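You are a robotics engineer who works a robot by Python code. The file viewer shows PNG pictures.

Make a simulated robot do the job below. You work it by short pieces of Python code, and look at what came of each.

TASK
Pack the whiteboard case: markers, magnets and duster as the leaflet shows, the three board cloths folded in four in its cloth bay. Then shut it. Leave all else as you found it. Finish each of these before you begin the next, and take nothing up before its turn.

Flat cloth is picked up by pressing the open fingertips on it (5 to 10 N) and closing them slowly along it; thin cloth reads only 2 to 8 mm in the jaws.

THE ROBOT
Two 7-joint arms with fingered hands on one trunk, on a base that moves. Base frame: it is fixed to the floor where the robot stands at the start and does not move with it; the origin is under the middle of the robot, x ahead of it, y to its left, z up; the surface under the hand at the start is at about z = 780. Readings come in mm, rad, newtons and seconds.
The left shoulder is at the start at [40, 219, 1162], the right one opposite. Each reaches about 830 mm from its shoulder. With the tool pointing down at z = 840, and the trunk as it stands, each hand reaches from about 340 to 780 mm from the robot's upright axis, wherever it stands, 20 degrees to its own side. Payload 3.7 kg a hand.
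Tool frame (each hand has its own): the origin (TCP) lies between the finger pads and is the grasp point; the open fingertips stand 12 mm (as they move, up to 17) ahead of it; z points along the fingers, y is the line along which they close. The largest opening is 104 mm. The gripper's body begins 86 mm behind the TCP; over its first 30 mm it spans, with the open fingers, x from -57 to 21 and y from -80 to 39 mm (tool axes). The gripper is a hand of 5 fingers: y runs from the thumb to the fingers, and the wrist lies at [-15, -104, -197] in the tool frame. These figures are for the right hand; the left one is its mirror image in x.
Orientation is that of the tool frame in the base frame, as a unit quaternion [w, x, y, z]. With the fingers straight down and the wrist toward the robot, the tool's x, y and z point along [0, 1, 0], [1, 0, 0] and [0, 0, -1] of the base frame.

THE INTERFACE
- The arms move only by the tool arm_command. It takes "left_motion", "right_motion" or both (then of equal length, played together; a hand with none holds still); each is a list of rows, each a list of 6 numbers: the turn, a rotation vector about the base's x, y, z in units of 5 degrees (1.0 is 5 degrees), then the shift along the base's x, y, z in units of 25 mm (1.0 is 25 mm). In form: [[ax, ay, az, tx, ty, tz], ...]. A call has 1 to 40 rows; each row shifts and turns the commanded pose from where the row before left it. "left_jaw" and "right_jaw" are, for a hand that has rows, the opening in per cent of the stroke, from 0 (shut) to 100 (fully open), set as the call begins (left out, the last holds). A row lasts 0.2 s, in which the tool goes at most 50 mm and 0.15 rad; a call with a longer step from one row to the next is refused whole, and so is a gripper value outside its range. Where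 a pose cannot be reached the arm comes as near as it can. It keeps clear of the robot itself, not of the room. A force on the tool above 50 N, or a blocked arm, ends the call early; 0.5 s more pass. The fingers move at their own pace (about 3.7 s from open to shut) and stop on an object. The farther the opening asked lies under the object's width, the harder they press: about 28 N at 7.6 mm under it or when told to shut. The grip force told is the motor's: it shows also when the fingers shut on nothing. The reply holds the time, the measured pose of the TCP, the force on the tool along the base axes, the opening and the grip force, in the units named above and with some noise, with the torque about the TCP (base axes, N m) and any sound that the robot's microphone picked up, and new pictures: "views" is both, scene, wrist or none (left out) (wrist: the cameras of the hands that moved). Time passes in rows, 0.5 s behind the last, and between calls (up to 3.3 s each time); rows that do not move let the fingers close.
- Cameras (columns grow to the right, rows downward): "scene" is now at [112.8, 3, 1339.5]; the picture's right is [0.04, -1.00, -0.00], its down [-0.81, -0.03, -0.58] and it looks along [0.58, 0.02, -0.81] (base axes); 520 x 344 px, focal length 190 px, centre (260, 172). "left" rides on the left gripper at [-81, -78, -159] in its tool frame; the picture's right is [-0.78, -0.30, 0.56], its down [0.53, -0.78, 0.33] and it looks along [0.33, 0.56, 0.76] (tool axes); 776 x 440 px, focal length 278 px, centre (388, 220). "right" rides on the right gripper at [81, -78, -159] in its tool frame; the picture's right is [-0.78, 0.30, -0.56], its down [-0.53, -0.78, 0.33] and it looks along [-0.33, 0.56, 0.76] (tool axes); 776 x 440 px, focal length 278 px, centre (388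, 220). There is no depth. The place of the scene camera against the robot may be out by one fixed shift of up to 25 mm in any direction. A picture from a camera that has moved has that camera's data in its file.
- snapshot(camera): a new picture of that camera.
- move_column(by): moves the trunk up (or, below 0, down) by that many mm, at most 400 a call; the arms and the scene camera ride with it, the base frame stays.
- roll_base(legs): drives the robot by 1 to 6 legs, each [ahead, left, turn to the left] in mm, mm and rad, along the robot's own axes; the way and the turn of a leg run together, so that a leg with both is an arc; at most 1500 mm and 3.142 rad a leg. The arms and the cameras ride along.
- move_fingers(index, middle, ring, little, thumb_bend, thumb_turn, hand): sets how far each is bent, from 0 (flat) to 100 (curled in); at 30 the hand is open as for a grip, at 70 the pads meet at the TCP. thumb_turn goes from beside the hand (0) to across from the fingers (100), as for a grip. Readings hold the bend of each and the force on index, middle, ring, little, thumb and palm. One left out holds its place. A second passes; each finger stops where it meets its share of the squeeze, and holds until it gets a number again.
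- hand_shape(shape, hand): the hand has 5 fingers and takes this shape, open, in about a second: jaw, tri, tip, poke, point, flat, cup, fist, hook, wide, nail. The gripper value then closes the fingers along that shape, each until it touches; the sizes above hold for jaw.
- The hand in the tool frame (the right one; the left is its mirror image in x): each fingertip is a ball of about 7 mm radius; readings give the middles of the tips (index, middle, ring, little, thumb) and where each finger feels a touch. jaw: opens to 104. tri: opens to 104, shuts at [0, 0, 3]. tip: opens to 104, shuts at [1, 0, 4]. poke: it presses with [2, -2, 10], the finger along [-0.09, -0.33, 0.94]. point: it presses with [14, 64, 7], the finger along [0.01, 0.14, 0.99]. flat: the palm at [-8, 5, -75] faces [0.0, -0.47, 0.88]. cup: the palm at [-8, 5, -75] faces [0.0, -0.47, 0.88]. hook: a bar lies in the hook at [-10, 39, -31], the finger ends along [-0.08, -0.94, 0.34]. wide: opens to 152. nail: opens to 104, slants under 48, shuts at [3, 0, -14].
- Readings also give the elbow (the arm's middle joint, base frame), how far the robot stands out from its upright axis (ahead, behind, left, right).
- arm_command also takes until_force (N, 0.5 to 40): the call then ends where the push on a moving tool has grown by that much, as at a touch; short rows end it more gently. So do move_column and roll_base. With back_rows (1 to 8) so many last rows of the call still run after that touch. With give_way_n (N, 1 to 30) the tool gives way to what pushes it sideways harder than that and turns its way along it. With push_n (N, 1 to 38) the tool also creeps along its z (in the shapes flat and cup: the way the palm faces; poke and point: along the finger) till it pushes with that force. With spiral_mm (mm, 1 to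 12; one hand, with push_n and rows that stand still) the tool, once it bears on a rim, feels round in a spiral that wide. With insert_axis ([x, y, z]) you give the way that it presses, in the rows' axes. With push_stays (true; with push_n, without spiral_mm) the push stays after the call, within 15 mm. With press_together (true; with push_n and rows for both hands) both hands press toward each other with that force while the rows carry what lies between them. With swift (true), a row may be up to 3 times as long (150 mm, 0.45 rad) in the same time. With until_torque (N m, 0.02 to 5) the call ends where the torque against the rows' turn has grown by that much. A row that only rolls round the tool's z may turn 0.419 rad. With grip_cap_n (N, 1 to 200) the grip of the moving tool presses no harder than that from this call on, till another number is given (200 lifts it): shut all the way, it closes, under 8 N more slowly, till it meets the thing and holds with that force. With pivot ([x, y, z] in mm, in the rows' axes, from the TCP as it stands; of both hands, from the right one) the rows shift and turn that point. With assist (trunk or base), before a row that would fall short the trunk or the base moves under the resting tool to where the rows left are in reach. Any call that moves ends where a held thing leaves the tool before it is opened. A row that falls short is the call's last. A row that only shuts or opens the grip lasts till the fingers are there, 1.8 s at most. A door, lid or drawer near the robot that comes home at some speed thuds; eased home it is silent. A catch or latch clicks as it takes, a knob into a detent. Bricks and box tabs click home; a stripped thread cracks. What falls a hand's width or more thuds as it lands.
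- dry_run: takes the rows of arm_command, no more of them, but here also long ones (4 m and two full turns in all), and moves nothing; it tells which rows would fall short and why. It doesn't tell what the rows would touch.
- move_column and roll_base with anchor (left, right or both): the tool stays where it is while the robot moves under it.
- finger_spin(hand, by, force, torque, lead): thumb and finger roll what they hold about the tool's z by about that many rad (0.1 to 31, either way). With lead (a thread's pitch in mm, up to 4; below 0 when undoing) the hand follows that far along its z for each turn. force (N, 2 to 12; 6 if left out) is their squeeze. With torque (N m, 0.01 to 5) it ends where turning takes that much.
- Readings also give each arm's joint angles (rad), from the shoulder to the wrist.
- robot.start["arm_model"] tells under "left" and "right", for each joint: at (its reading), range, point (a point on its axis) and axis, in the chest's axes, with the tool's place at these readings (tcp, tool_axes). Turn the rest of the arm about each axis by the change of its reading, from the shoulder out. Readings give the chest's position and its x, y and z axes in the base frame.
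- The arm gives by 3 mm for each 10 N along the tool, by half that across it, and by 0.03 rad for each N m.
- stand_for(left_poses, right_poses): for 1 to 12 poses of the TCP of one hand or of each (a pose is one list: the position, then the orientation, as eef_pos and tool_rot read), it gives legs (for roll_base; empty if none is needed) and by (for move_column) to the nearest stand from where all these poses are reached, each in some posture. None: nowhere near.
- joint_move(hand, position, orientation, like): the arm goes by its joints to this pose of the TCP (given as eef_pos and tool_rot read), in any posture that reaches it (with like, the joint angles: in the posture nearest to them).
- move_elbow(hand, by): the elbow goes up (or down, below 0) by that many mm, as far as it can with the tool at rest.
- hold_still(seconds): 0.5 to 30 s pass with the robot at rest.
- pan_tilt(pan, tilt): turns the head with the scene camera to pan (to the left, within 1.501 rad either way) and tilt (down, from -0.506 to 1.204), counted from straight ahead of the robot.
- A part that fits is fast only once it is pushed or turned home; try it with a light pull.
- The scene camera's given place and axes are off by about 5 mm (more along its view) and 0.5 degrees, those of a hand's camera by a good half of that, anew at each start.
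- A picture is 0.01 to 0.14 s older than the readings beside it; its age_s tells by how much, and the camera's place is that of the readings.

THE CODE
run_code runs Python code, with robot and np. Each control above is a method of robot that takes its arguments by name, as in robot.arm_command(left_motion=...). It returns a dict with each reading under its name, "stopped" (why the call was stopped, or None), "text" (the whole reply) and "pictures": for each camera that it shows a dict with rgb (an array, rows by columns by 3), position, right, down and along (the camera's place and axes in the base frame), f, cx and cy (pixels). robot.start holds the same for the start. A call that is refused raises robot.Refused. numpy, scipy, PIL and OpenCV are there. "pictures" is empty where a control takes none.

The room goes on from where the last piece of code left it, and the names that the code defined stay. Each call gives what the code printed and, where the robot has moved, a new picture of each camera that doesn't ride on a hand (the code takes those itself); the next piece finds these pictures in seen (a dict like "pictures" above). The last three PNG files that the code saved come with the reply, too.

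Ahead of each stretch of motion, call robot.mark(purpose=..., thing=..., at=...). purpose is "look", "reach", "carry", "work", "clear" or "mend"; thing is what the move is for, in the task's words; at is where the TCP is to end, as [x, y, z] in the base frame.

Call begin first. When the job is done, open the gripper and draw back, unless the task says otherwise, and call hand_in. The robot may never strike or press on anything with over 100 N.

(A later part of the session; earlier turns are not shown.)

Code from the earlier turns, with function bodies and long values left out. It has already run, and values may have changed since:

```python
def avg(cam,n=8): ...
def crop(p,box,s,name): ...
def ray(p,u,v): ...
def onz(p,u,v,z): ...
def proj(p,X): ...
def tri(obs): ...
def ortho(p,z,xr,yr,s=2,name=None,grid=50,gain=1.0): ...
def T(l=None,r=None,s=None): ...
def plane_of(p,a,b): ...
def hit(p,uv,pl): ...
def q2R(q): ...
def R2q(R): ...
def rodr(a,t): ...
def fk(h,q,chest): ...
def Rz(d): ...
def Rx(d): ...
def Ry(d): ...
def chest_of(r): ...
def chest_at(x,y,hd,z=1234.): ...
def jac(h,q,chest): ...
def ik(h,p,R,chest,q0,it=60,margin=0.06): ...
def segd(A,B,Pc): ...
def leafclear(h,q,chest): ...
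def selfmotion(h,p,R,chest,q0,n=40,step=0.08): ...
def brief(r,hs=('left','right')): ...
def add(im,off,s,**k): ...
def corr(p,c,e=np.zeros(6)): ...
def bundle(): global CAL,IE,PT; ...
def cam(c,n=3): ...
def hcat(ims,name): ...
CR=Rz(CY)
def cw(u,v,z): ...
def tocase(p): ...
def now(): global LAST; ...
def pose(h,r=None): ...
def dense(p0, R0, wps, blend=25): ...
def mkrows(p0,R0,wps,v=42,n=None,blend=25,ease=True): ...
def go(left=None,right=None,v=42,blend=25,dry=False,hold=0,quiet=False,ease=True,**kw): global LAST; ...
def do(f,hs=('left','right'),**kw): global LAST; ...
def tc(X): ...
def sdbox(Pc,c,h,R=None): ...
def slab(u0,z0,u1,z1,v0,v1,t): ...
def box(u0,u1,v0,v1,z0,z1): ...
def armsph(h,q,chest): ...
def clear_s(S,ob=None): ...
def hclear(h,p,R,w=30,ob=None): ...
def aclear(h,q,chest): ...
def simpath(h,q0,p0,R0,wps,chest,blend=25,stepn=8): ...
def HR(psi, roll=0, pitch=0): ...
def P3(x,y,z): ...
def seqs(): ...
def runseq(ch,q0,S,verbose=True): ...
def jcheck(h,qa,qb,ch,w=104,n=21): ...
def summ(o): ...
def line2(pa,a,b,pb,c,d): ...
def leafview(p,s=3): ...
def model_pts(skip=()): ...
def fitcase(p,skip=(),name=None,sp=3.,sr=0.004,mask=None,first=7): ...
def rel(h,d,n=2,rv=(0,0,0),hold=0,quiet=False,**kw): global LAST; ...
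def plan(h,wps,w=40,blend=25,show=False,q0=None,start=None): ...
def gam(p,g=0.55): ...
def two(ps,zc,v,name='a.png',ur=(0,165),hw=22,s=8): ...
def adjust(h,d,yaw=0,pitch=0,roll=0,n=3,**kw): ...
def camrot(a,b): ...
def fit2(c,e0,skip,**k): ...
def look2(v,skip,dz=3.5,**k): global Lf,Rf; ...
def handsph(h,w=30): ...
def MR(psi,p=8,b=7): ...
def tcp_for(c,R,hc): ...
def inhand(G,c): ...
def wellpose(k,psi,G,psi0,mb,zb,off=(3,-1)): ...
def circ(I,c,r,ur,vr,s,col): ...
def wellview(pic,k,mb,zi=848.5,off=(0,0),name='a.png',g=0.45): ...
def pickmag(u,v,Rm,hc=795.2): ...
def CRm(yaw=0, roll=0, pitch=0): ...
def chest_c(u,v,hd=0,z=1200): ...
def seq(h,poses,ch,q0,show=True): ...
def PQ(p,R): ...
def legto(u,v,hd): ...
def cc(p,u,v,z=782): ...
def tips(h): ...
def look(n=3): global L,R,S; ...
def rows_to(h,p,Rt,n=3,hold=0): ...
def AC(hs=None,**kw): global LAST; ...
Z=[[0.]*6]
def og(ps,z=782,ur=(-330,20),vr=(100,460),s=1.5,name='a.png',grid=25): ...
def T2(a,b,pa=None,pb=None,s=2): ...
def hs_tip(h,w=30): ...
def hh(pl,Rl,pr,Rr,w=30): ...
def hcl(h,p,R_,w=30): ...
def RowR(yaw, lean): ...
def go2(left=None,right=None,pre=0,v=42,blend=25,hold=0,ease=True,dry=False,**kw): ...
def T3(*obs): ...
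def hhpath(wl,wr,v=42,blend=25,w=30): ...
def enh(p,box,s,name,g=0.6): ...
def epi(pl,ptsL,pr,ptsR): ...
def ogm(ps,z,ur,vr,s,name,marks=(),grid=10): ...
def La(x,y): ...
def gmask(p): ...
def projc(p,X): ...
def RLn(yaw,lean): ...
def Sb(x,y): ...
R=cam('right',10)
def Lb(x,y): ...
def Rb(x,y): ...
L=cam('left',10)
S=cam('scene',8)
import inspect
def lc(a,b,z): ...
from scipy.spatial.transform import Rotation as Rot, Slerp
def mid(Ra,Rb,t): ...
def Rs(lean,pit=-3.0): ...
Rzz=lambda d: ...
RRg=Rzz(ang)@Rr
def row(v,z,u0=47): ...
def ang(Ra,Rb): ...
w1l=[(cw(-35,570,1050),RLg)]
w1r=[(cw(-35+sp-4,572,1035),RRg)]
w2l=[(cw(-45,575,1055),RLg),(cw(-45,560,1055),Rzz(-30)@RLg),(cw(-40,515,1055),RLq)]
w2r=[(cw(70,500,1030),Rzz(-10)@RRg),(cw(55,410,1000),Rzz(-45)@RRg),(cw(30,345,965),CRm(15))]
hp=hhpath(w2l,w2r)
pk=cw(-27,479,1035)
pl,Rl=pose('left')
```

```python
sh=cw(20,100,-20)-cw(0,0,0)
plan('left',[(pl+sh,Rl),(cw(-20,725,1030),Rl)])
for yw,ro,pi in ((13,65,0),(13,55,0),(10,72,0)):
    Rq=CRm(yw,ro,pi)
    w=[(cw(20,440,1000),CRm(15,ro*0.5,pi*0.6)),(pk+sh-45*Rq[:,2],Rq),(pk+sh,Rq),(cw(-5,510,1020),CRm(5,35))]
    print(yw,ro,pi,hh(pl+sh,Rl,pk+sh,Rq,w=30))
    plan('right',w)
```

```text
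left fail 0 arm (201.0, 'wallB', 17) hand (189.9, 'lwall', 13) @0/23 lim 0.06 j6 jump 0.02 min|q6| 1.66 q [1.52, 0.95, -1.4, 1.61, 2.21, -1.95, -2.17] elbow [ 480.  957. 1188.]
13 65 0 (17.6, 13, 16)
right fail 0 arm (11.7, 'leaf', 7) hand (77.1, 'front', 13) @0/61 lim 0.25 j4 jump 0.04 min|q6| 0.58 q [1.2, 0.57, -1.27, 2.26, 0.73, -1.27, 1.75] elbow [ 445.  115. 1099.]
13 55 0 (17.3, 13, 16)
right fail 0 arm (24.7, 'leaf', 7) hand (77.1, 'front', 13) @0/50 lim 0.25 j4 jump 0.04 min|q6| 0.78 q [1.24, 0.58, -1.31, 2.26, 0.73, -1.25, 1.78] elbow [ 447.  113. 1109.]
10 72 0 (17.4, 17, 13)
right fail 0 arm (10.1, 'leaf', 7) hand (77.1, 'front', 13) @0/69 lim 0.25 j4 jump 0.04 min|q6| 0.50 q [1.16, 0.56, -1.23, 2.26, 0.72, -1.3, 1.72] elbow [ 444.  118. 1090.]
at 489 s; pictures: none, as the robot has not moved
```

```python
sh=cw(20,100,-40)-cw(0,0,0)
plan('left',[(pl+sh,Rl),(cw(-20,725,985),Rzz(12)@Rl)])
Rq=CRm(13,62,0)
w=[(cw(45,440,990),CRm(15,5)),(cw(20,500,1020),CRm(14,35)),(pk+sh-42*Rq[:,2],Rq),(pk+sh,Rq),(cw(-5,510,990),CRm(5,25))]
plan('right',w,show=True)
print(hhpath([(pl+sh*0.7,Rl),(pl+sh,Rl),(pl+sh,Rl)],w[:3]))
```

```text
left fail 0 arm (201.8, 'wallB', 17) hand (189.9, 'lwall', 13) @0/24 lim 0.24 j6 jump 0.03 min|q6| 1.66 q [1.43, 1.02, -1.43, 1.65, 2.17, -1.76, -2.09] elbow [ 463.  973. 1173.]
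right fail 0 arm (20.9, 'leaf', 8) hand (77.1, 'front', 13) @0/70 lim 0.29 j4 jump 0.04 min|q6| 0.63 q [1.21, 0.48, -1.33, 2.21, 0.69, -1.42, 1.7] elbow [ 461.  140. 1096.]
    [608. 350. 965.] [1.42, 0.86, -1.52, 2.23, 0.87, -1.31, 1.19] (49.0, 'leaf', 7) (77.1, 'front', 13)
    [611. 360. 968.] [1.42, 0.83, -1.51, 2.22, 0.87, -1.32, 1.2] (49.6, 'leaf', 7) (79.6, 'front', 13)
    [613. 369. 970.] [1.43, 0.8, -1.51, 2.2, 0.88, -1.33, 1.21] (51.2, 'leaf', 7) (82.1, 'front', 13)
    [616. 378. 973.] [1.43, 0.77, -1.5, 2.19, 0.88, -1.34, 1.23] (53.7, 'leaf', 7) (84.6, 'front', 13)
    [618. 388. 975.] [1.43, 0.74, -1.5, 2.17, 0.89, -1.34, 1.24] (57.1, 'leaf', 7) (87.1, 'front', 13)
    [621. 397. 978.] [1.44, 0.71, -1.49, 2.16, 0.89, -1.35, 1.25] (61.2, 'leaf', 7) (89.6, 'front', 13)
    [623. 407. 980.] [1.44, 0.68, -1.49, 2.14, 0.89, -1.35, 1.26] (65.9, 'leaf', 7) (91.9, 'lwall', 18)
    [626. 416. 983.] [1.44, 0.65, -1.48, 2.13, 0.9, -1.36, 1.27] (71.2, 'leaf', 7) (93.9, 'lwall', 19)
    [628. 425. 985.] [1.45, 0.63, -1.48, 2.11, 0.9, -1.36, 1.28] (76.9, 'leaf', 7) (95.7, 'lwall', 19)
    [630. 433. 987.] [1.45, 0.6, -1.48, 2.1, 0.91, -1.36, 1.29] (82.0, 'leaf', 7) (97.9, 'lwall', 19)
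    [631. 440. 990.] [1.45, 0.58, -1.47, 2.09, 0.91, -1.37, 1.3] (86.3, 'leaf', 7) (100.3, 'lwall', 19)
    [632. 446. 992.] [1.44, 0.58, -1.46, 2.08, 0.92, -1.35, 1.31] (85.8, 'leaf', 7) (102.8, 'lwall', 19)
    [631. 451. 994.] [1.44, 0.58, -1.45, 2.08, 0.92, -1.33, 1.32] (84.2, 'leaf', 7) (105.2, 'lwall', 19)
    [630. 455. 995.] [1.43, 0.59, -1.44, 2.08, 0.93, -1.31, 1.33] (81.7, 'leaf', 7) (107.4, 'lwall', 19)
    [629. 459. 997.] [1.42, 0.6, -1.43, 2.09, 0.93, -1.29, 1.34] (79.0, 'leaf', 7) (109.6, 'lwall', 19)
    [628. 462. 999.] [1.41, 0.6, -1.42, 2.09, 0.93, -1.28, 1.35] (76.3, 'leaf', 7) (111.9, 'lwall', 19)
    [ 627.  466. 1001.] [1.4, 0.61, -1.41, 2.09, 0.94, -1.26, 1.36] (73.7, 'leaf', 7) (114.4, 'lwall', 19)
    [ 626.  469. 1002.] [1.39, 0.61, -1.4, 2.1, 0.94, -1.24, 1.37] (71.0, 'leaf', 7) (116.9, 'lwall', 19)
    [ 625.  473. 1004.] [1.38, 0.62, -1.39, 2.1, 0.94, -1.22, 1.38] (68.3, 'leaf', 7) (119.5, 'lwall', 19)
    [ 624.  477. 1006.] [1.37, 0.62, -1.38, 2.1, 0.95, -1.2, 1.39] (65.6, 'leaf', 7) (122.1, 'lwall', 19)
    [ 623.  480. 1008.] [1.36, 0.63, -1.37, 2.11, 0.95, -1.18, 1.4] (62.9, 'leaf', 7) (124.9, 'lwall', 19)
    [ 622.  484. 1009.] [1.35, 0.63, -1.36, 2.11, 0.95, -1.16, 1.41] (60.3, 'leaf', 7) (127.7, 'lwall', 19)
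    [ 621.  488. 1011.] [1.33, 0.63, -1.35, 2.11, 0.95, -1.14, 1.42] (57.7, 'leaf', 7) (130.5, 'lwall', 19)
    [ 620.  491. 1013.] [1.32, 0.64, -1.34, 2.11, 0.95, -1.12, 1.43] (55.2, 'leaf', 7) (133.5, 'lwall', 19)
    [ 619.  495. 1014.] [1.31, 0.64, -1.33, 2.12, 0.95, -1.1, 1.44] (52.7, 'leaf', 7) (136.4, 'lwall', 19)
    [ 618.  498. 1016.] [1.3, 0.64, -1.32, 2.12, 0.95, -1.07, 1.46] (50.2, 'leaf', 7) (139.4, 'lwall', 19)
    [ 617.  502. 1018.] [1.28, 0.65, -1.32, 2.12, 0.94, -1.05, 1.47] (47.6, 'leaf', 7) (141.6, 'lwall', 21)
    [ 616.  505. 1019.] [1.27, 0.65, -1.31, 2.12, 0.94, -1.03, 1.48] (44.9, 'leaf', 7) (141.3, 'lwall', 21)
    [ 615.  509. 1019.] [1.25, 0.65, -1.3, 2.13, 0.93, -1.01, 1.49] (42.0, 'leaf', 7) (140.6, 'lwall', 21)
    [ 614.  512. 1019.] [1.23, 0.66, -1.3, 2.13, 0.92, -0.98, 1.5] (39.1, 'leaf', 7) (139.6, 'lwall', 21)
    [ 613.  515. 1019.] [1.22, 0.66, -1.29, 2.13, 0.91, -0.96, 1.51] (36.2, 'leaf', 7) (138.2, 'lwall', 21)
    [ 612.  517. 1019.] [1.2, 0.66, -1.29, 2.13, 0.9, -0.93, 1.52] (33.5, 'leaf', 7) (136.7, 'lwall', 21)
    [ 611.  520. 1018.] [1.18, 0.67, -1.28, 2.13, 0.89, -0.9, 1.53] (31.1, 'leaf', 7) (135.3, 'lwall', 21)
    [ 610.  523. 1018.] [1.16, 0.67, -1.27, 2.13, 0.88, -0.88, 1.55] (29.0, 'leaf', 7) (134.0, 'lwall', 21)
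    [ 609.  526. 1018.] [1.14, 0.67, -1.27, 2.13, 0.87, -0.85, 1.56] (27.4, 'leaf', 7) (132.7, 'lwall', 21)
    [ 609.  529. 1017.] [1.12, 0.67, -1.26, 2.13, 0.86, -0.82, 1.57] (26.2, 'leaf', 7) (131.6, 'lwall', 21)
    [ 608.  532. 1017.] [1.09, 0.67, -1.26, 2.13, 0.85, -0.8, 1.58] (25.5, 'leaf', 7) (130.5, 'lwall', 21)
    [ 607.  535. 1017.] [1.07, 0.67, -1.25, 2.13, 0.83, -0.77, 1.59] (24.5, 'leaf', 6) (129.6, 'lwall', 21)
    [ 606.  538. 1016.] [1.05, 0.67, -1.24, 2.13, 0.82, -0.74, 1.6] (23.3, 'leaf', 6) (128.7, 'lwall', 21)
    [ 605.  540. 1016.] [1.03, 0.67, -1.24, 2.13, 0.81, -0.72, 1.61] (22.7, 'leaf', 6) (128.0, 'lwall', 21)
    [ 604.  543. 1016.] [1.01, 0.67, -1.23, 2.12, 0.79, -0.69, 1.62] (21.9, 'leaf', 8) (127.4, 'lwall', 21)
    [ 603.  547. 1015.] [0.98, 0.66, -1.22, 2.12, 0.78, -0.67, 1.63] (20.9, 'leaf', 8) (126.8, 'lwall', 21)
    [ 602.  551. 1014.] [0.95, 0.66, -1.22, 2.11, 0.76, -0.64, 1.65] (21.2, 'leaf', 8) (124.4, 'lwall', 9)
    [ 601.  557. 1011.] [0.93, 0.64, -1.21, 2.11, 0.73, -0.63, 1.66] (23.6, 'leaf', 8) (121.9, 'lwall', 9)
    [ 600.  564. 1008.] [0.92, 0.62, -1.21, 2.1, 0.7, -0.64, 1.67] (28.3, 'leaf', 8) (121.1, 'lwall', 9)
    [ 599.  571. 1004.] [0.9, 0.59, -1.22, 2.09, 0.67, -0.65, 1.68] (34.0, 'leaf', 8) (120.3, 'lwall', 9)
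    [ 599.  577. 1000.] [0.89, 0.57, -1.22, 2.08, 0.65, -0.65, 1.68] (38.9, 'leaf', 8) (119.3, 'lwall', 6)
    [598. 581. 998.] [0.88, 0.56, -1.22, 2.08, 0.63, -0.66, 1.69] (42.2, 'leaf', 8) (118.1, 'lwall', 6)
    [598. 582. 996.] [0.89, 0.55, -1.22, 2.09, 0.62, -0.7, 1.7] (45.3, 'leaf', 8) (119.5, 'lwall', 6)
    [597. 581. 995.] [0.9, 0.54, -1.23, 2.1, 0.61, -0.74, 1.7] (46.5, 'leaf', 8) (120.6, 'lwall', 9)
    [597. 578. 994.] [0.92, 0.54, -1.23, 2.11, 0.61, -0.78, 1.7] (46.2, 'leaf', 8) (121.1, 'lwall', 9)
    [596. 575. 994.] [0.93, 0.55, -1.23, 2.12, 0.62, -0.82, 1.7] (45.9, 'leaf', 8) (121.7, 'lwall', 9)
    [596. 572. 994.] [0.95, 0.55, -1.24, 2.13, 0.62, -0.85, 1.7] (45.9, 'leaf', 8) (122.5, 'lwall', 9)
    [596. 569. 994.] [0.97, 0.55, -1.24, 2.14, 0.62, -0.89, 1.71] (46.2, 'leaf', 8) (123.4, 'lwall', 9)
    [596. 565. 993.] [0.98, 0.55, -1.24, 2.15, 0.62, -0.93, 1.71] (46.9, 'leaf', 8) (123.3, 'lwall', 21)
    [595. 562. 993.] [1.0, 0.55, -1.25, 2.16, 0.63, -0.96, 1.71] (48.0, 'leaf', 8) (122.5, 'lwall', 21)
    [595. 559. 993.] [1.01, 0.54, -1.25, 2.16, 0.63, -1.0, 1.71] (49.4, 'leaf', 8) (121.9, 'lwall', 21)
    [595. 556. 993.] [1.03, 0.54, -1.26, 2.17, 0.64, -1.03, 1.71] (51.2, 'leaf', 8) (121.4, 'lwall', 21)
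    [595. 553. 992.] [1.05, 0.54, -1.26, 2.18, 0.64, -1.07, 1.71] (53.3, 'leaf', 8) (121.1, 'lwall', 21)
    [594. 550. 992.] [1.06, 0.54, -1.27, 2.18, 0.64, -1.1, 1.71] (55.6, 'leaf', 8) (120.8, 'lwall', 21)
    [594. 546. 992.] [1.08, 0.53, -1.27, 2.19, 0.65, -1.14, 1.7] (57.7, 'leaf', 6) (120.7, 'lwall', 21)
    [594. 543. 992.] [1.09, 0.53, -1.28, 2.19, 0.65, -1.17, 1.7] (59.9, 'leaf', 6) (120.7, 'lwall', 21)
    [594. 540. 992.] [1.11, 0.52, -1.29, 2.2, 0.66, -1.21, 1.7] (62.4, 'leaf', 6) (120.8, 'lwall', 21)
    [593. 537. 991.] [1.12, 0.52, -1.29, 2.2, 0.66, -1.24, 1.7] (65.1, 'leaf', 6) (121.1, 'lwall', 21)
    [593. 534. 991.] [1.14, 0.51, -1.3, 2.21, 0.67, -1.28, 1.7] (68.1, 'leaf', 6) (121.4, 'lwall', 21)
    [593. 531. 991.] [1.15, 0.5, -1.3, 2.21, 0.67, -1.31, 1.7] (70.7, 'leaf', 7) (121.8, 'lwall', 21)
    [592. 527. 991.] [1.17, 0.5, -1.31, 2.21, 0.68, -1.34, 1.7] (73.5, 'leaf', 7) (122.3, 'lwall', 21)
    [592. 524. 990.] [1.18, 0.49, -1.32, 2.21, 0.68, -1.37, 1.7] (76.4, 'leaf', 7) (122.9, 'lwall', 21)
    [592. 521. 990.] [1.2, 0.48, -1.32, 2.21, 0.69, -1.41, 1.7] (79.6, 'leaf', 7) (123.5, 'lwall', 21)
    [592. 519. 990.] [1.21, 0.48, -1.33, 2.21, 0.69, -1.42, 1.7] (81.6, 'leaf', 7) (123.9, 'lwall', 21)
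[21.8, 3.7, 0.8, 20.5, 42.9, 64.3, 61.6, 58.2, 55.3, 51.6, 48.0, 46.0]
at 489 s; pictures: none, as the robot has not moved
```

```python
for s3,ro,dy in (((35,125,-25),52,0),((35,125,-25),52,10),((50,130,-25),55,10)):
    sh=cw(*s3)-cw(0,0,0)
    Rl2=Rzz(dy)@Rl; pk2=pl+sh+Rzz(dy)@(pk-pl)
    Rq=CRm(13+dy,ro,0)
    wl=[(pl+sh,Rl2)]
    w=[(cw(45,400,985),CRm(15,0)),(cw(55,490,1020),CRm(15+dy/2,15)),(pk2-42*Rq[:,2],Rq)]
    print(s3,ro,dy,tc(pk2),hh(pl+sh,Rl2,pk2,Rq,w=30))
    plan('left',wl);plan('right',w+[(pk2,Rq)])
    print(hhpath(wl,w))
```

```text
(35, 125, -25) 52 0 [   8.  604. 1010.] (17.2, 13, 16)
left fail 0 arm (186.4, 'wallB', 17) hand (189.9, 'lwall', 13) @0/15 lim 0.16 j6 jump 0.02 min|q6| 1.66 q [1.53, 0.75, -1.41, 1.57, 2.22, -1.84, -2.03] elbow [ 521.  906. 1188.]
right fail 0 arm (49.0, 'leaf', 7) hand (77.1, 'front', 13) @0/43 lim 0.29 j4 jump 0.03 min|q6| 0.87 q [1.06, 0.41, -1.27, 2.01, 0.67, -0.88, 1.69] elbow [ 453.  161. 1053.]
[22.3, 4.3, 12.7, 21.8, 37.7, 56.4, 55.8, 51.6, 46.1, 41.1, 38.9]
(35, 125, -25) 52 10 [  14.   606.6 1010. ] (17.2, 13, 16)
left fail 0 arm (196.5, 'wallB', 17) hand (189.9, 'lwall', 13) @0/15 lim 0.27 j6 jump 0.03 min|q6| 1.66 q [1.52, 0.8, -1.41, 1.62, 2.23, -1.74, -1.9] elbow [ 511.  921. 1187.]
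right fail 0 arm (49.0, 'leaf', 7) hand (77.1, 'front', 13) @0/43 lim 0.29 j4 jump 0.04 min|q6| 0.74 q [1.1, 0.41, -1.27, 1.88, 0.99, -0.74, 1.35] elbow [ 458.  159. 1065.]
[22.3, 4.1, 15.8, 26.9, 42.9, 61.0, 58.3, 53.5, 47.2, 41.5, 38.9]
(50, 130, -25) 55 10 [  29.   611.6 1010. ] (17.3, 13, 16)
left fail 0 arm (182.2, 'wallB', 17) hand (189.9, 'lwall', 13) @0/16 lim 0.24 j6 jump 0.02 min|q6| 1.66 q [1.53, 0.78, -1.41, 1.54, 2.23, -1.77, -1.94] elbow [ 516.  915. 1188.]
right fail 0 arm (49.0, 'leaf', 7) hand (77.1, 'front', 13) @0/45 lim 0.29 j4 jump 0.04 min|q6| 0.68 q [1.09, 0.4, -1.26, 1.81, 1.06, -0.68, 1.28] elbow [ 459.  164. 1061.]
[21.8, 4.1, 18.0, 30.1, 47.1, 60.2, 58.2, 54.3, 48.7, 43.6, 41.3]
at 489 s; pictures: none, as the robot has not moved
```

```python
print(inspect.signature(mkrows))
import dis
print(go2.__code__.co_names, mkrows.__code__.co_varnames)
sh=cw(35,125,-25)-cw(0,0,0);dy=10
Rl2=Rzz(dy)@Rl; pk2=pl+sh+Rzz(dy)@(pk-pl)
Rq=CRm(13+dy,52,0)
wl=[(pl+sh,Rl2)]
wr=[(cw(45,400,985),CRm(15,0)),(cw(55,490,1020),CRm(20,15)),(pk2-42*Rq[:,2],Rq)]
x=go2(wl,None,v=20,dry=True)
print(type(x), x if not isinstance(x,dict) else x.keys())
```

```text
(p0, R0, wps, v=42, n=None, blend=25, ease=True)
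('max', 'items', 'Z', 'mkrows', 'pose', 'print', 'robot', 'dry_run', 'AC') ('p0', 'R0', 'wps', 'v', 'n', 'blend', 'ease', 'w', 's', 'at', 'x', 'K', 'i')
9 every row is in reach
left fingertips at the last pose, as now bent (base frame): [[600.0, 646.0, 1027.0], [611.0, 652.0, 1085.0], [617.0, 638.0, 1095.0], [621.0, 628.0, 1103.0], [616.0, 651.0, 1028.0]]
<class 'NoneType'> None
at 489 s; pictures: scene
```

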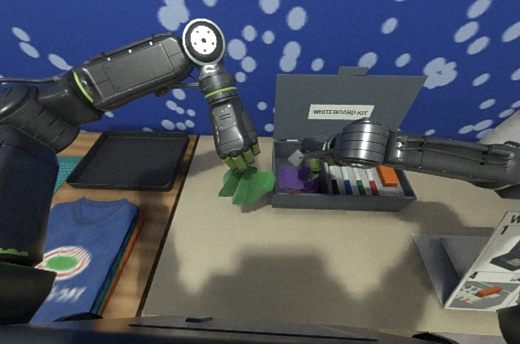

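```python
pr,Rr=pose('right')
rl=mkrows(pl,Rl,wl,v=20);rr=mkrows(pr,Rr,wr,v=28)
rl=[list(map(float,x)) for x in rl];rr=Z*5+[list(map(float,x)) for x in rr]
n=max(len(rl),len(rr));rl+=Z*(n-len(rl));rr+=Z*(n-len(rr))
def play(p,Rm,rows):
    out=[]
    for x in rows:
        x=np.array(x);p=p+x[3:]*25;Rm=Rot.from_rotvec(np.radians(5*x[:3])).as_matrix()@Rm;out.append((p,Rm))
    return out
cl=[hh(*a_,*b_,w=34)[0] for a_,b_ in zip(play(pl,Rl,rl),play(pr,Rr,rr))]
print(n,cl)
if min(cl)>25:
    robot.mark(purpose='mend',thing='green board cloth',at=[float(x) for x in wr[-1][0]])
    r=AC(left_motion=rl,right_motion=rr,right_jaw=28)
    look(4)
    enh(R,(220,130,480,380),4.5,'a.png',1.0)
```

```text
20 [43.6, 60.3, 77.0, 93.9, 110.8, 114.5, 108.1, 104.2, 104.8, 101.7, 101.2, 104.7, 101.3, 91.1, 80.9, 70.5, 60.2, 50.1, 42.3, 38.9]
t=494.4 stopped=None base=[189.1, 522.2, -0.114] chest=[192.2, 521.9, 1194.2]
 left pos=[607.8, 647.8, 1030.0] F=[0.3, 0.4, -0.4] w=5.6 gf=2.8 ff=[0.1, 0.1, 0.1, 0.0, 0.0, 0.0] elbow=[510.1, 922.1, 1189.0] q=[1.534, 0.81, -1.415, 1.632, 2.238, -1.731, -1.897]
 right pos=[631.0, 582.8, 1035.8] F=[0.9, 0.5, 0.8] w=32.2 gf=0.2 ff=[0.0, 0.0, 0.0, 0.0, 0.0, 0.0] elbow=[454.0, 133.9, 1089.0] q=[1.173, 0.501, -1.251, 1.909, 1.131, -0.744, 1.292]
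 extra: {"left joints allow a turn about the tool's z of": [1.396, -4.363], "right joints allow a turn about the tool's z of": [2.793, -0.349]}
at 495 s; pictures: scene, l.png, r.png, a.png
```

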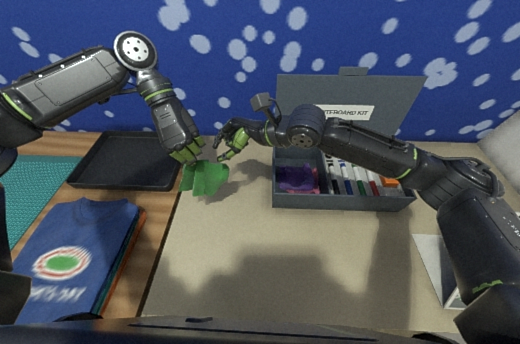

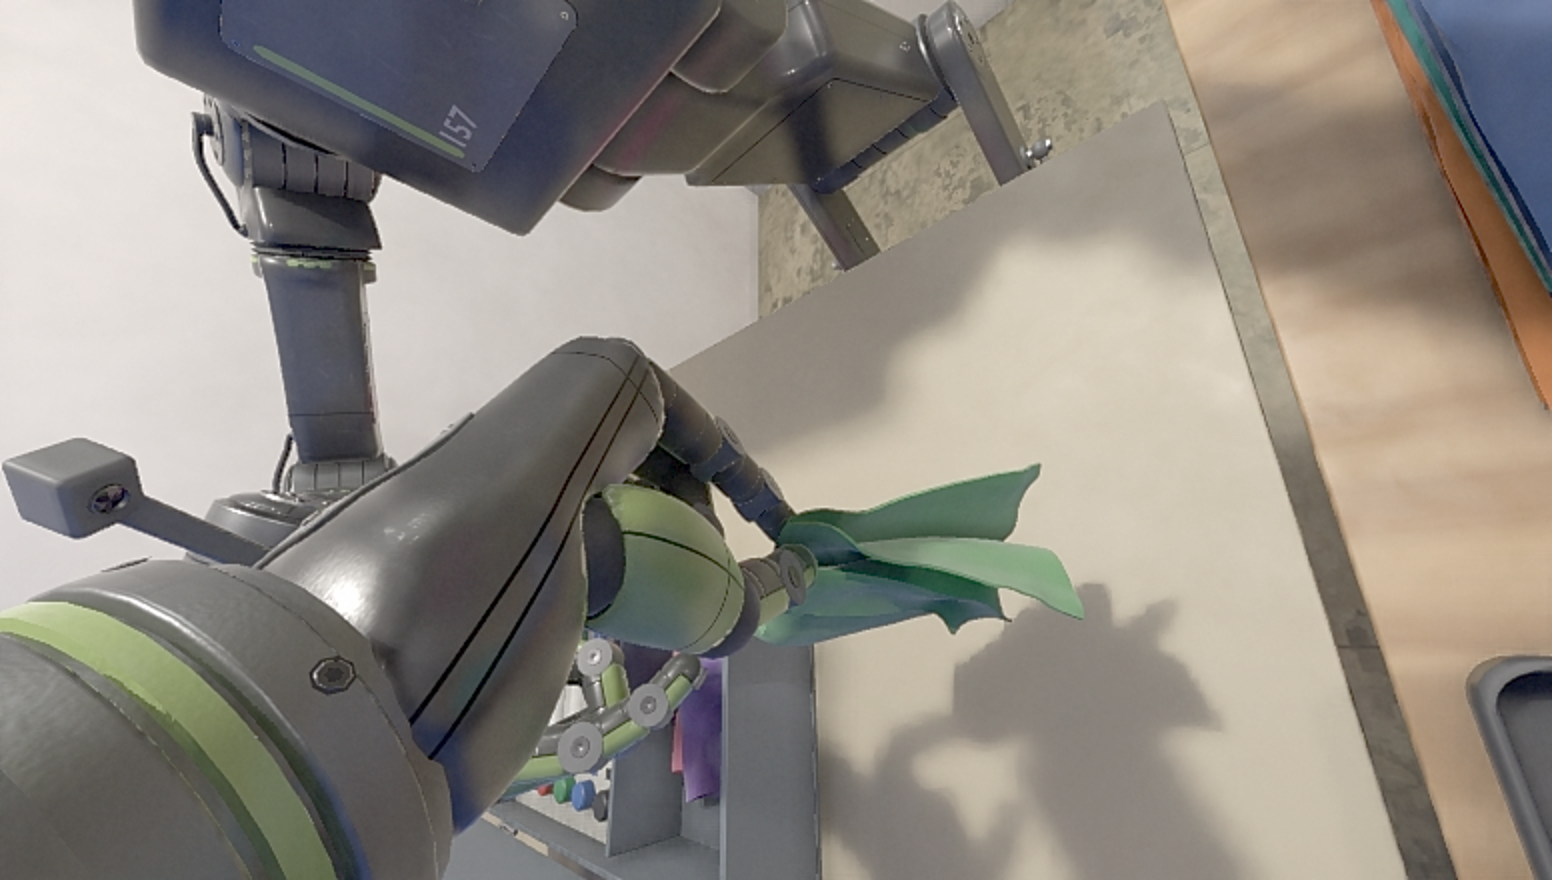

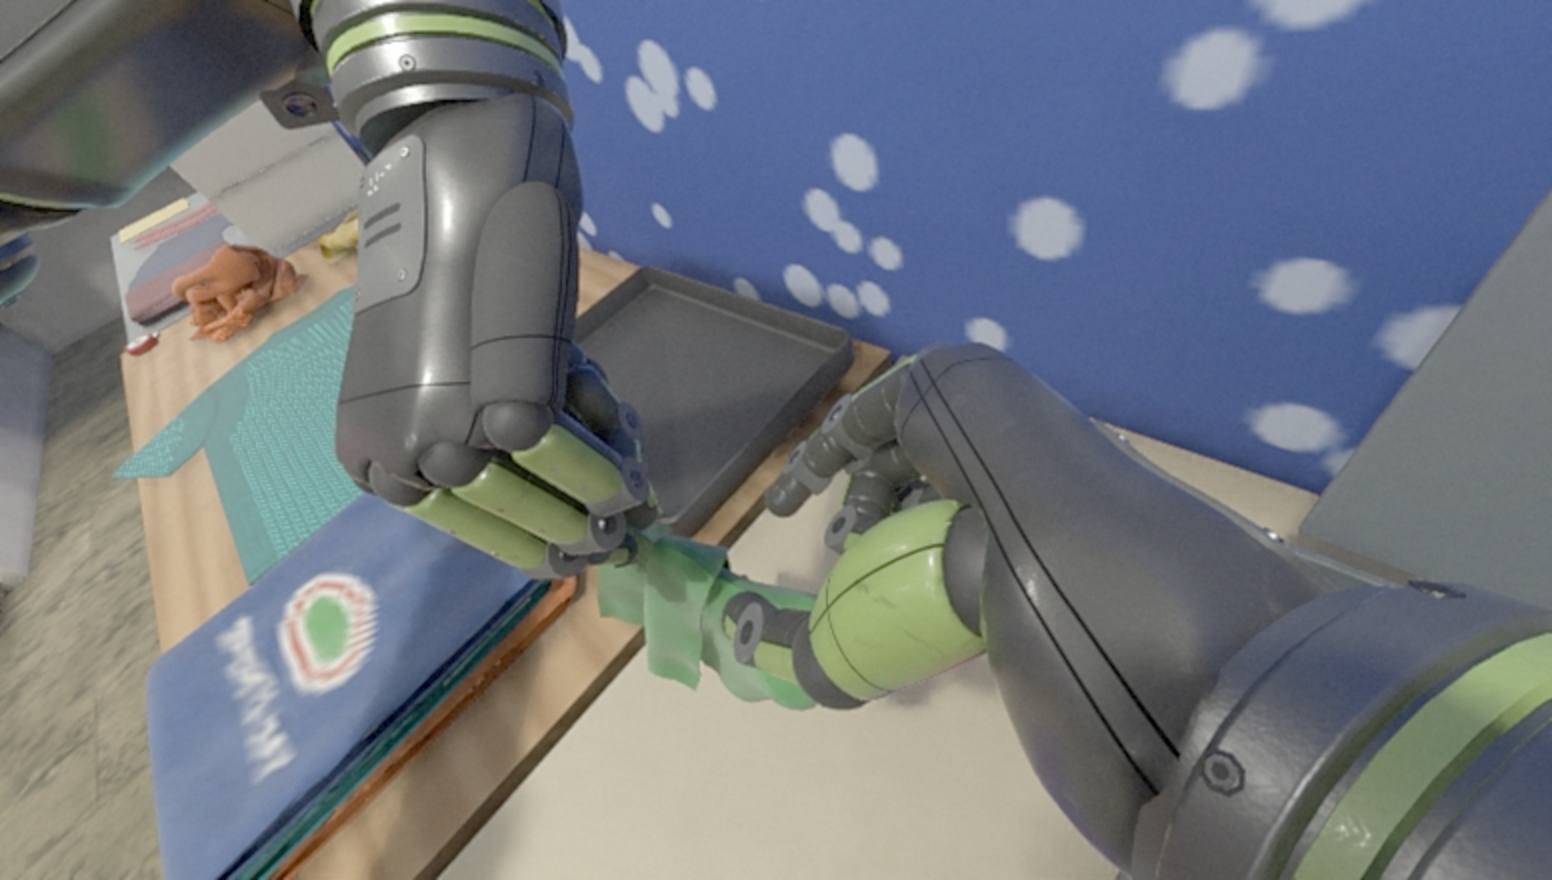

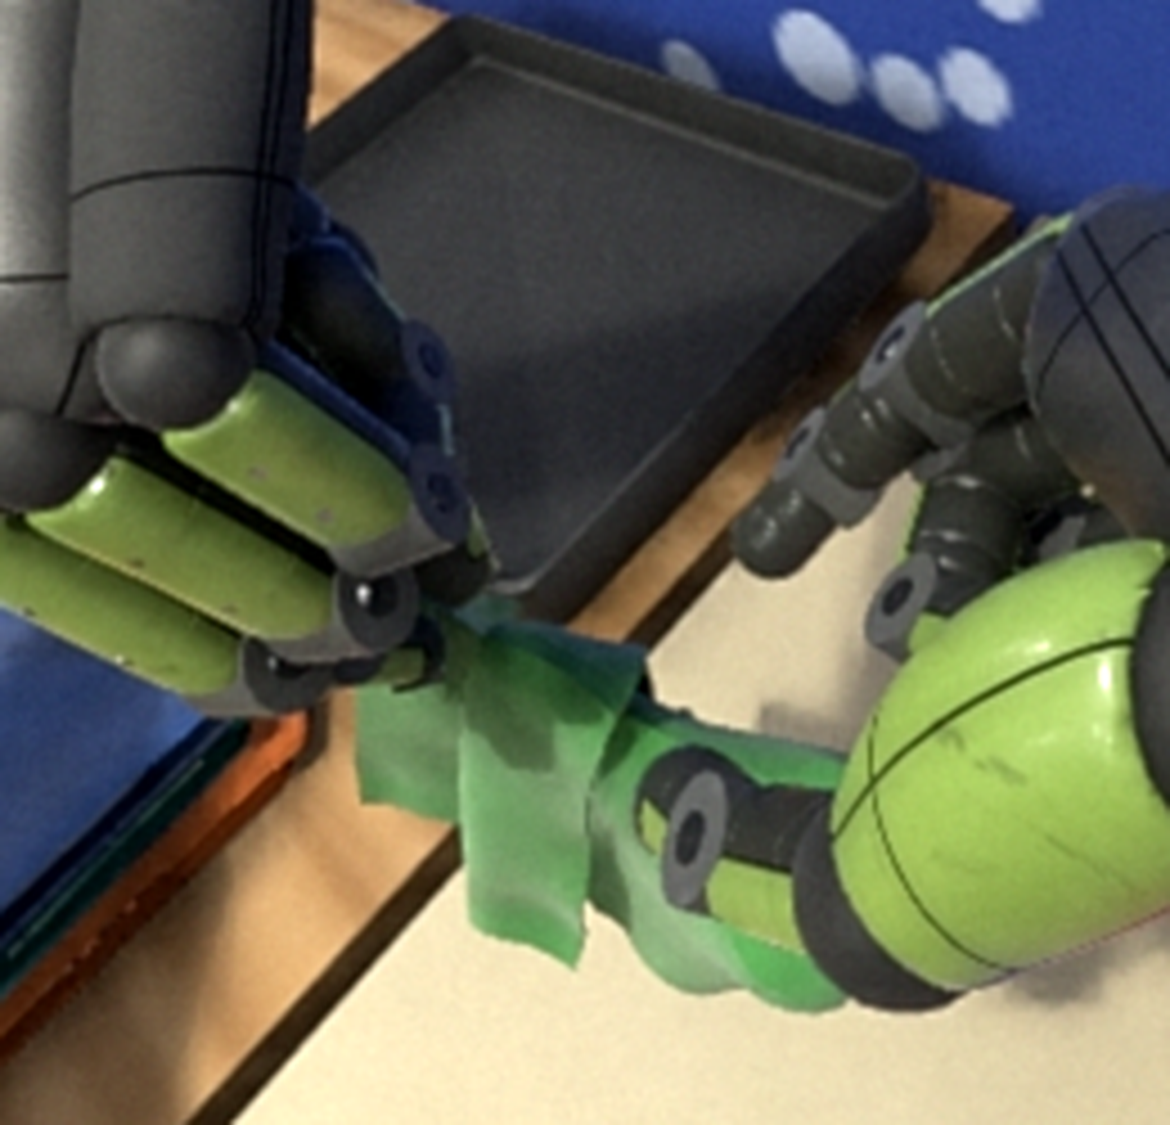

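```python
prn,Rrn=pose('right');pln,Rln=pose('left')
def moved(pic,pa,Ra,pb,Rb):
    M_=Rb@Ra.T;o=dict(pic);o['position']=pb+M_@(np.array(pic['position'])-pa)
    for k in ('right','down','along'): o[k]=M_@np.array(pic[k])
    return o
Rold=moved(moved(R,prn,Rrn,pr,Rr),pl,Rl,pln,Rln)
print('peak',T3((Rold,123.0,30.0),(R,363.3,274.0)),'pred',tc(pk2),projc(R,pk2))
print('ridge under the hem',T3((Rold,95.5,42.0),(R,359.5,286.5)))
print('hem corner',T3((Rold,0,177),(R,348,345)))
print(tips('right')[[0,4]],[projc(R,cw(*t)) for t in tips('right')[[0,4]]])
print(tips('left')[[0,4]],[projc(R,cw(*t)) for t in tips('left')[[0,4]]])
enh(R,(300,240,420,330),11,'a.png',0.8)
enh(S,(165,125,255,205),14,'b.png',1.0)
```

```text
peak (array([  20.6,  607.6, 1013.8]), [0.2, 0.2]) pred [  14.   606.6 1010. ] (np.float64(360.01669643259646), np.float64(283.21970578926164))
ridge under the hem (array([  10. ,  596.9, 1022. ]), [0.2, 0.2])
hem corner (array([-27.6, 642.7, 895.3]), [2.3, 2.3])
[[  46.1  588.6 1033.4]
 [   4.   571.4 1033.7]] [(np.float64(394.3506432603686), np.float64(247.3328946923626)), (np.float64(374.0204293765697), np.float64(305.1348257693168))]
[[ -10.9  636.9 1026.3]
 [   4.7  643.1 1027.5]] [(np.float64(306.08178096468095), np.float64(279.09715770143293)), (np.float64(315.08322984610277), np.float64(260.06587379585744))]
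at 495 s; pictures: a.png, b.png
```

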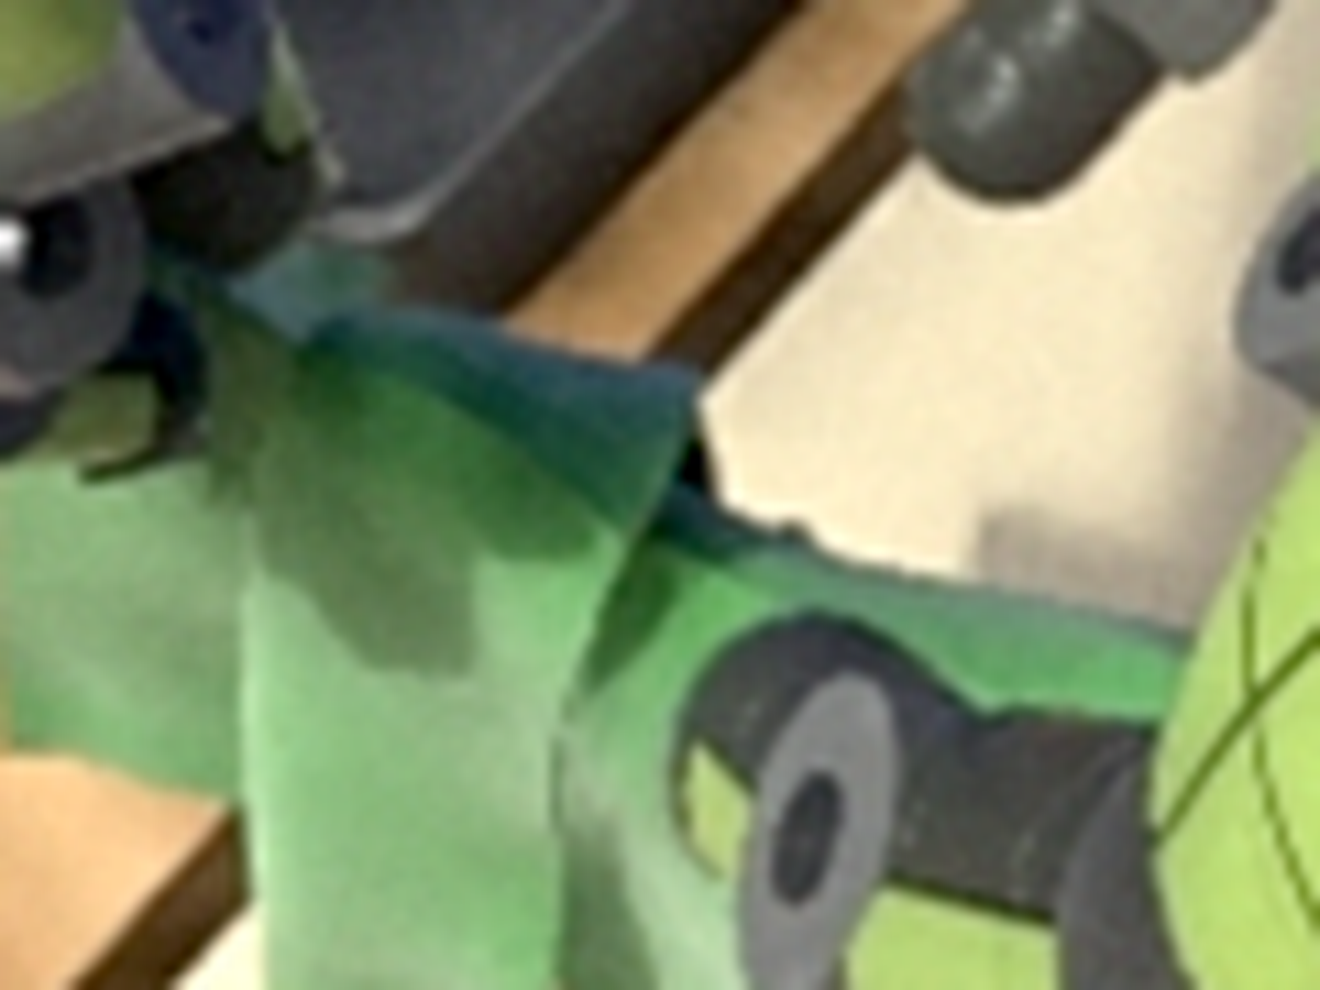

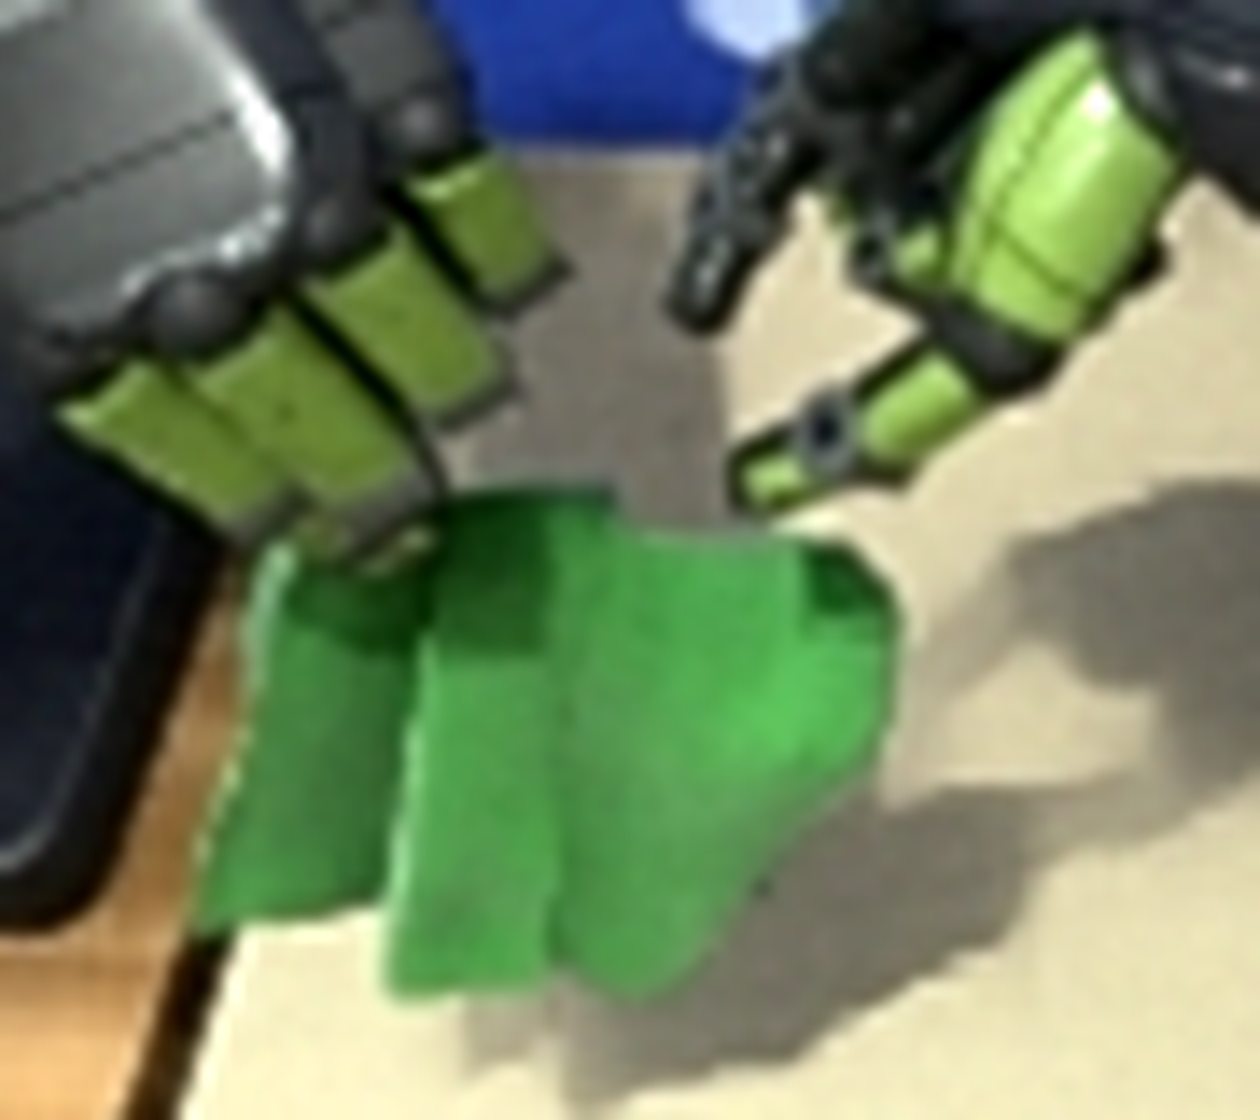

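```python
tr=tips('right')
pi_=np.array(projc(S,cw(*tr[0])));pt_=np.array(projc(S,cw(*tr[4])));print(pi_,pt_)
look(8)
enh(S,(195,138,235,172),32,'b.png',1.0)
off=((np.array([215.0,146.4])-pi_)+(np.array([218.9,159.6])-pt_))/2;print(off)
print(T3((S,208.7-off[0],160.0-off[1]),(R,363.3,274.0)))
print(T3((S,208.7-off[0],160.0-off[1]),(R,363.3,274.0),(Rold,123,30)))
print(tc(R['position']),tc(Rold['position']))
enh(L,(290,260,430,370),9,'c.png',0.8)
print(projc(L,cw(20.6,607.6,1013.8)))
```

```text
[215.7 143.8] [219.7 156.4]
[-0.8  2.9]
(array([  20. ,  605.8, 1013. ]), [2.0, 2.0])
(array([  19.5,  605.5, 1014.6]), [2.6, 1.5, 1.1])
[ -17.5  481.  1198.5] [ -12.1  527.3 1096.8]
(np.float64(375.7061857323677), np.float64(308.3540581090071))
at 495 s; pictures: r.png, b.png, c.png
```

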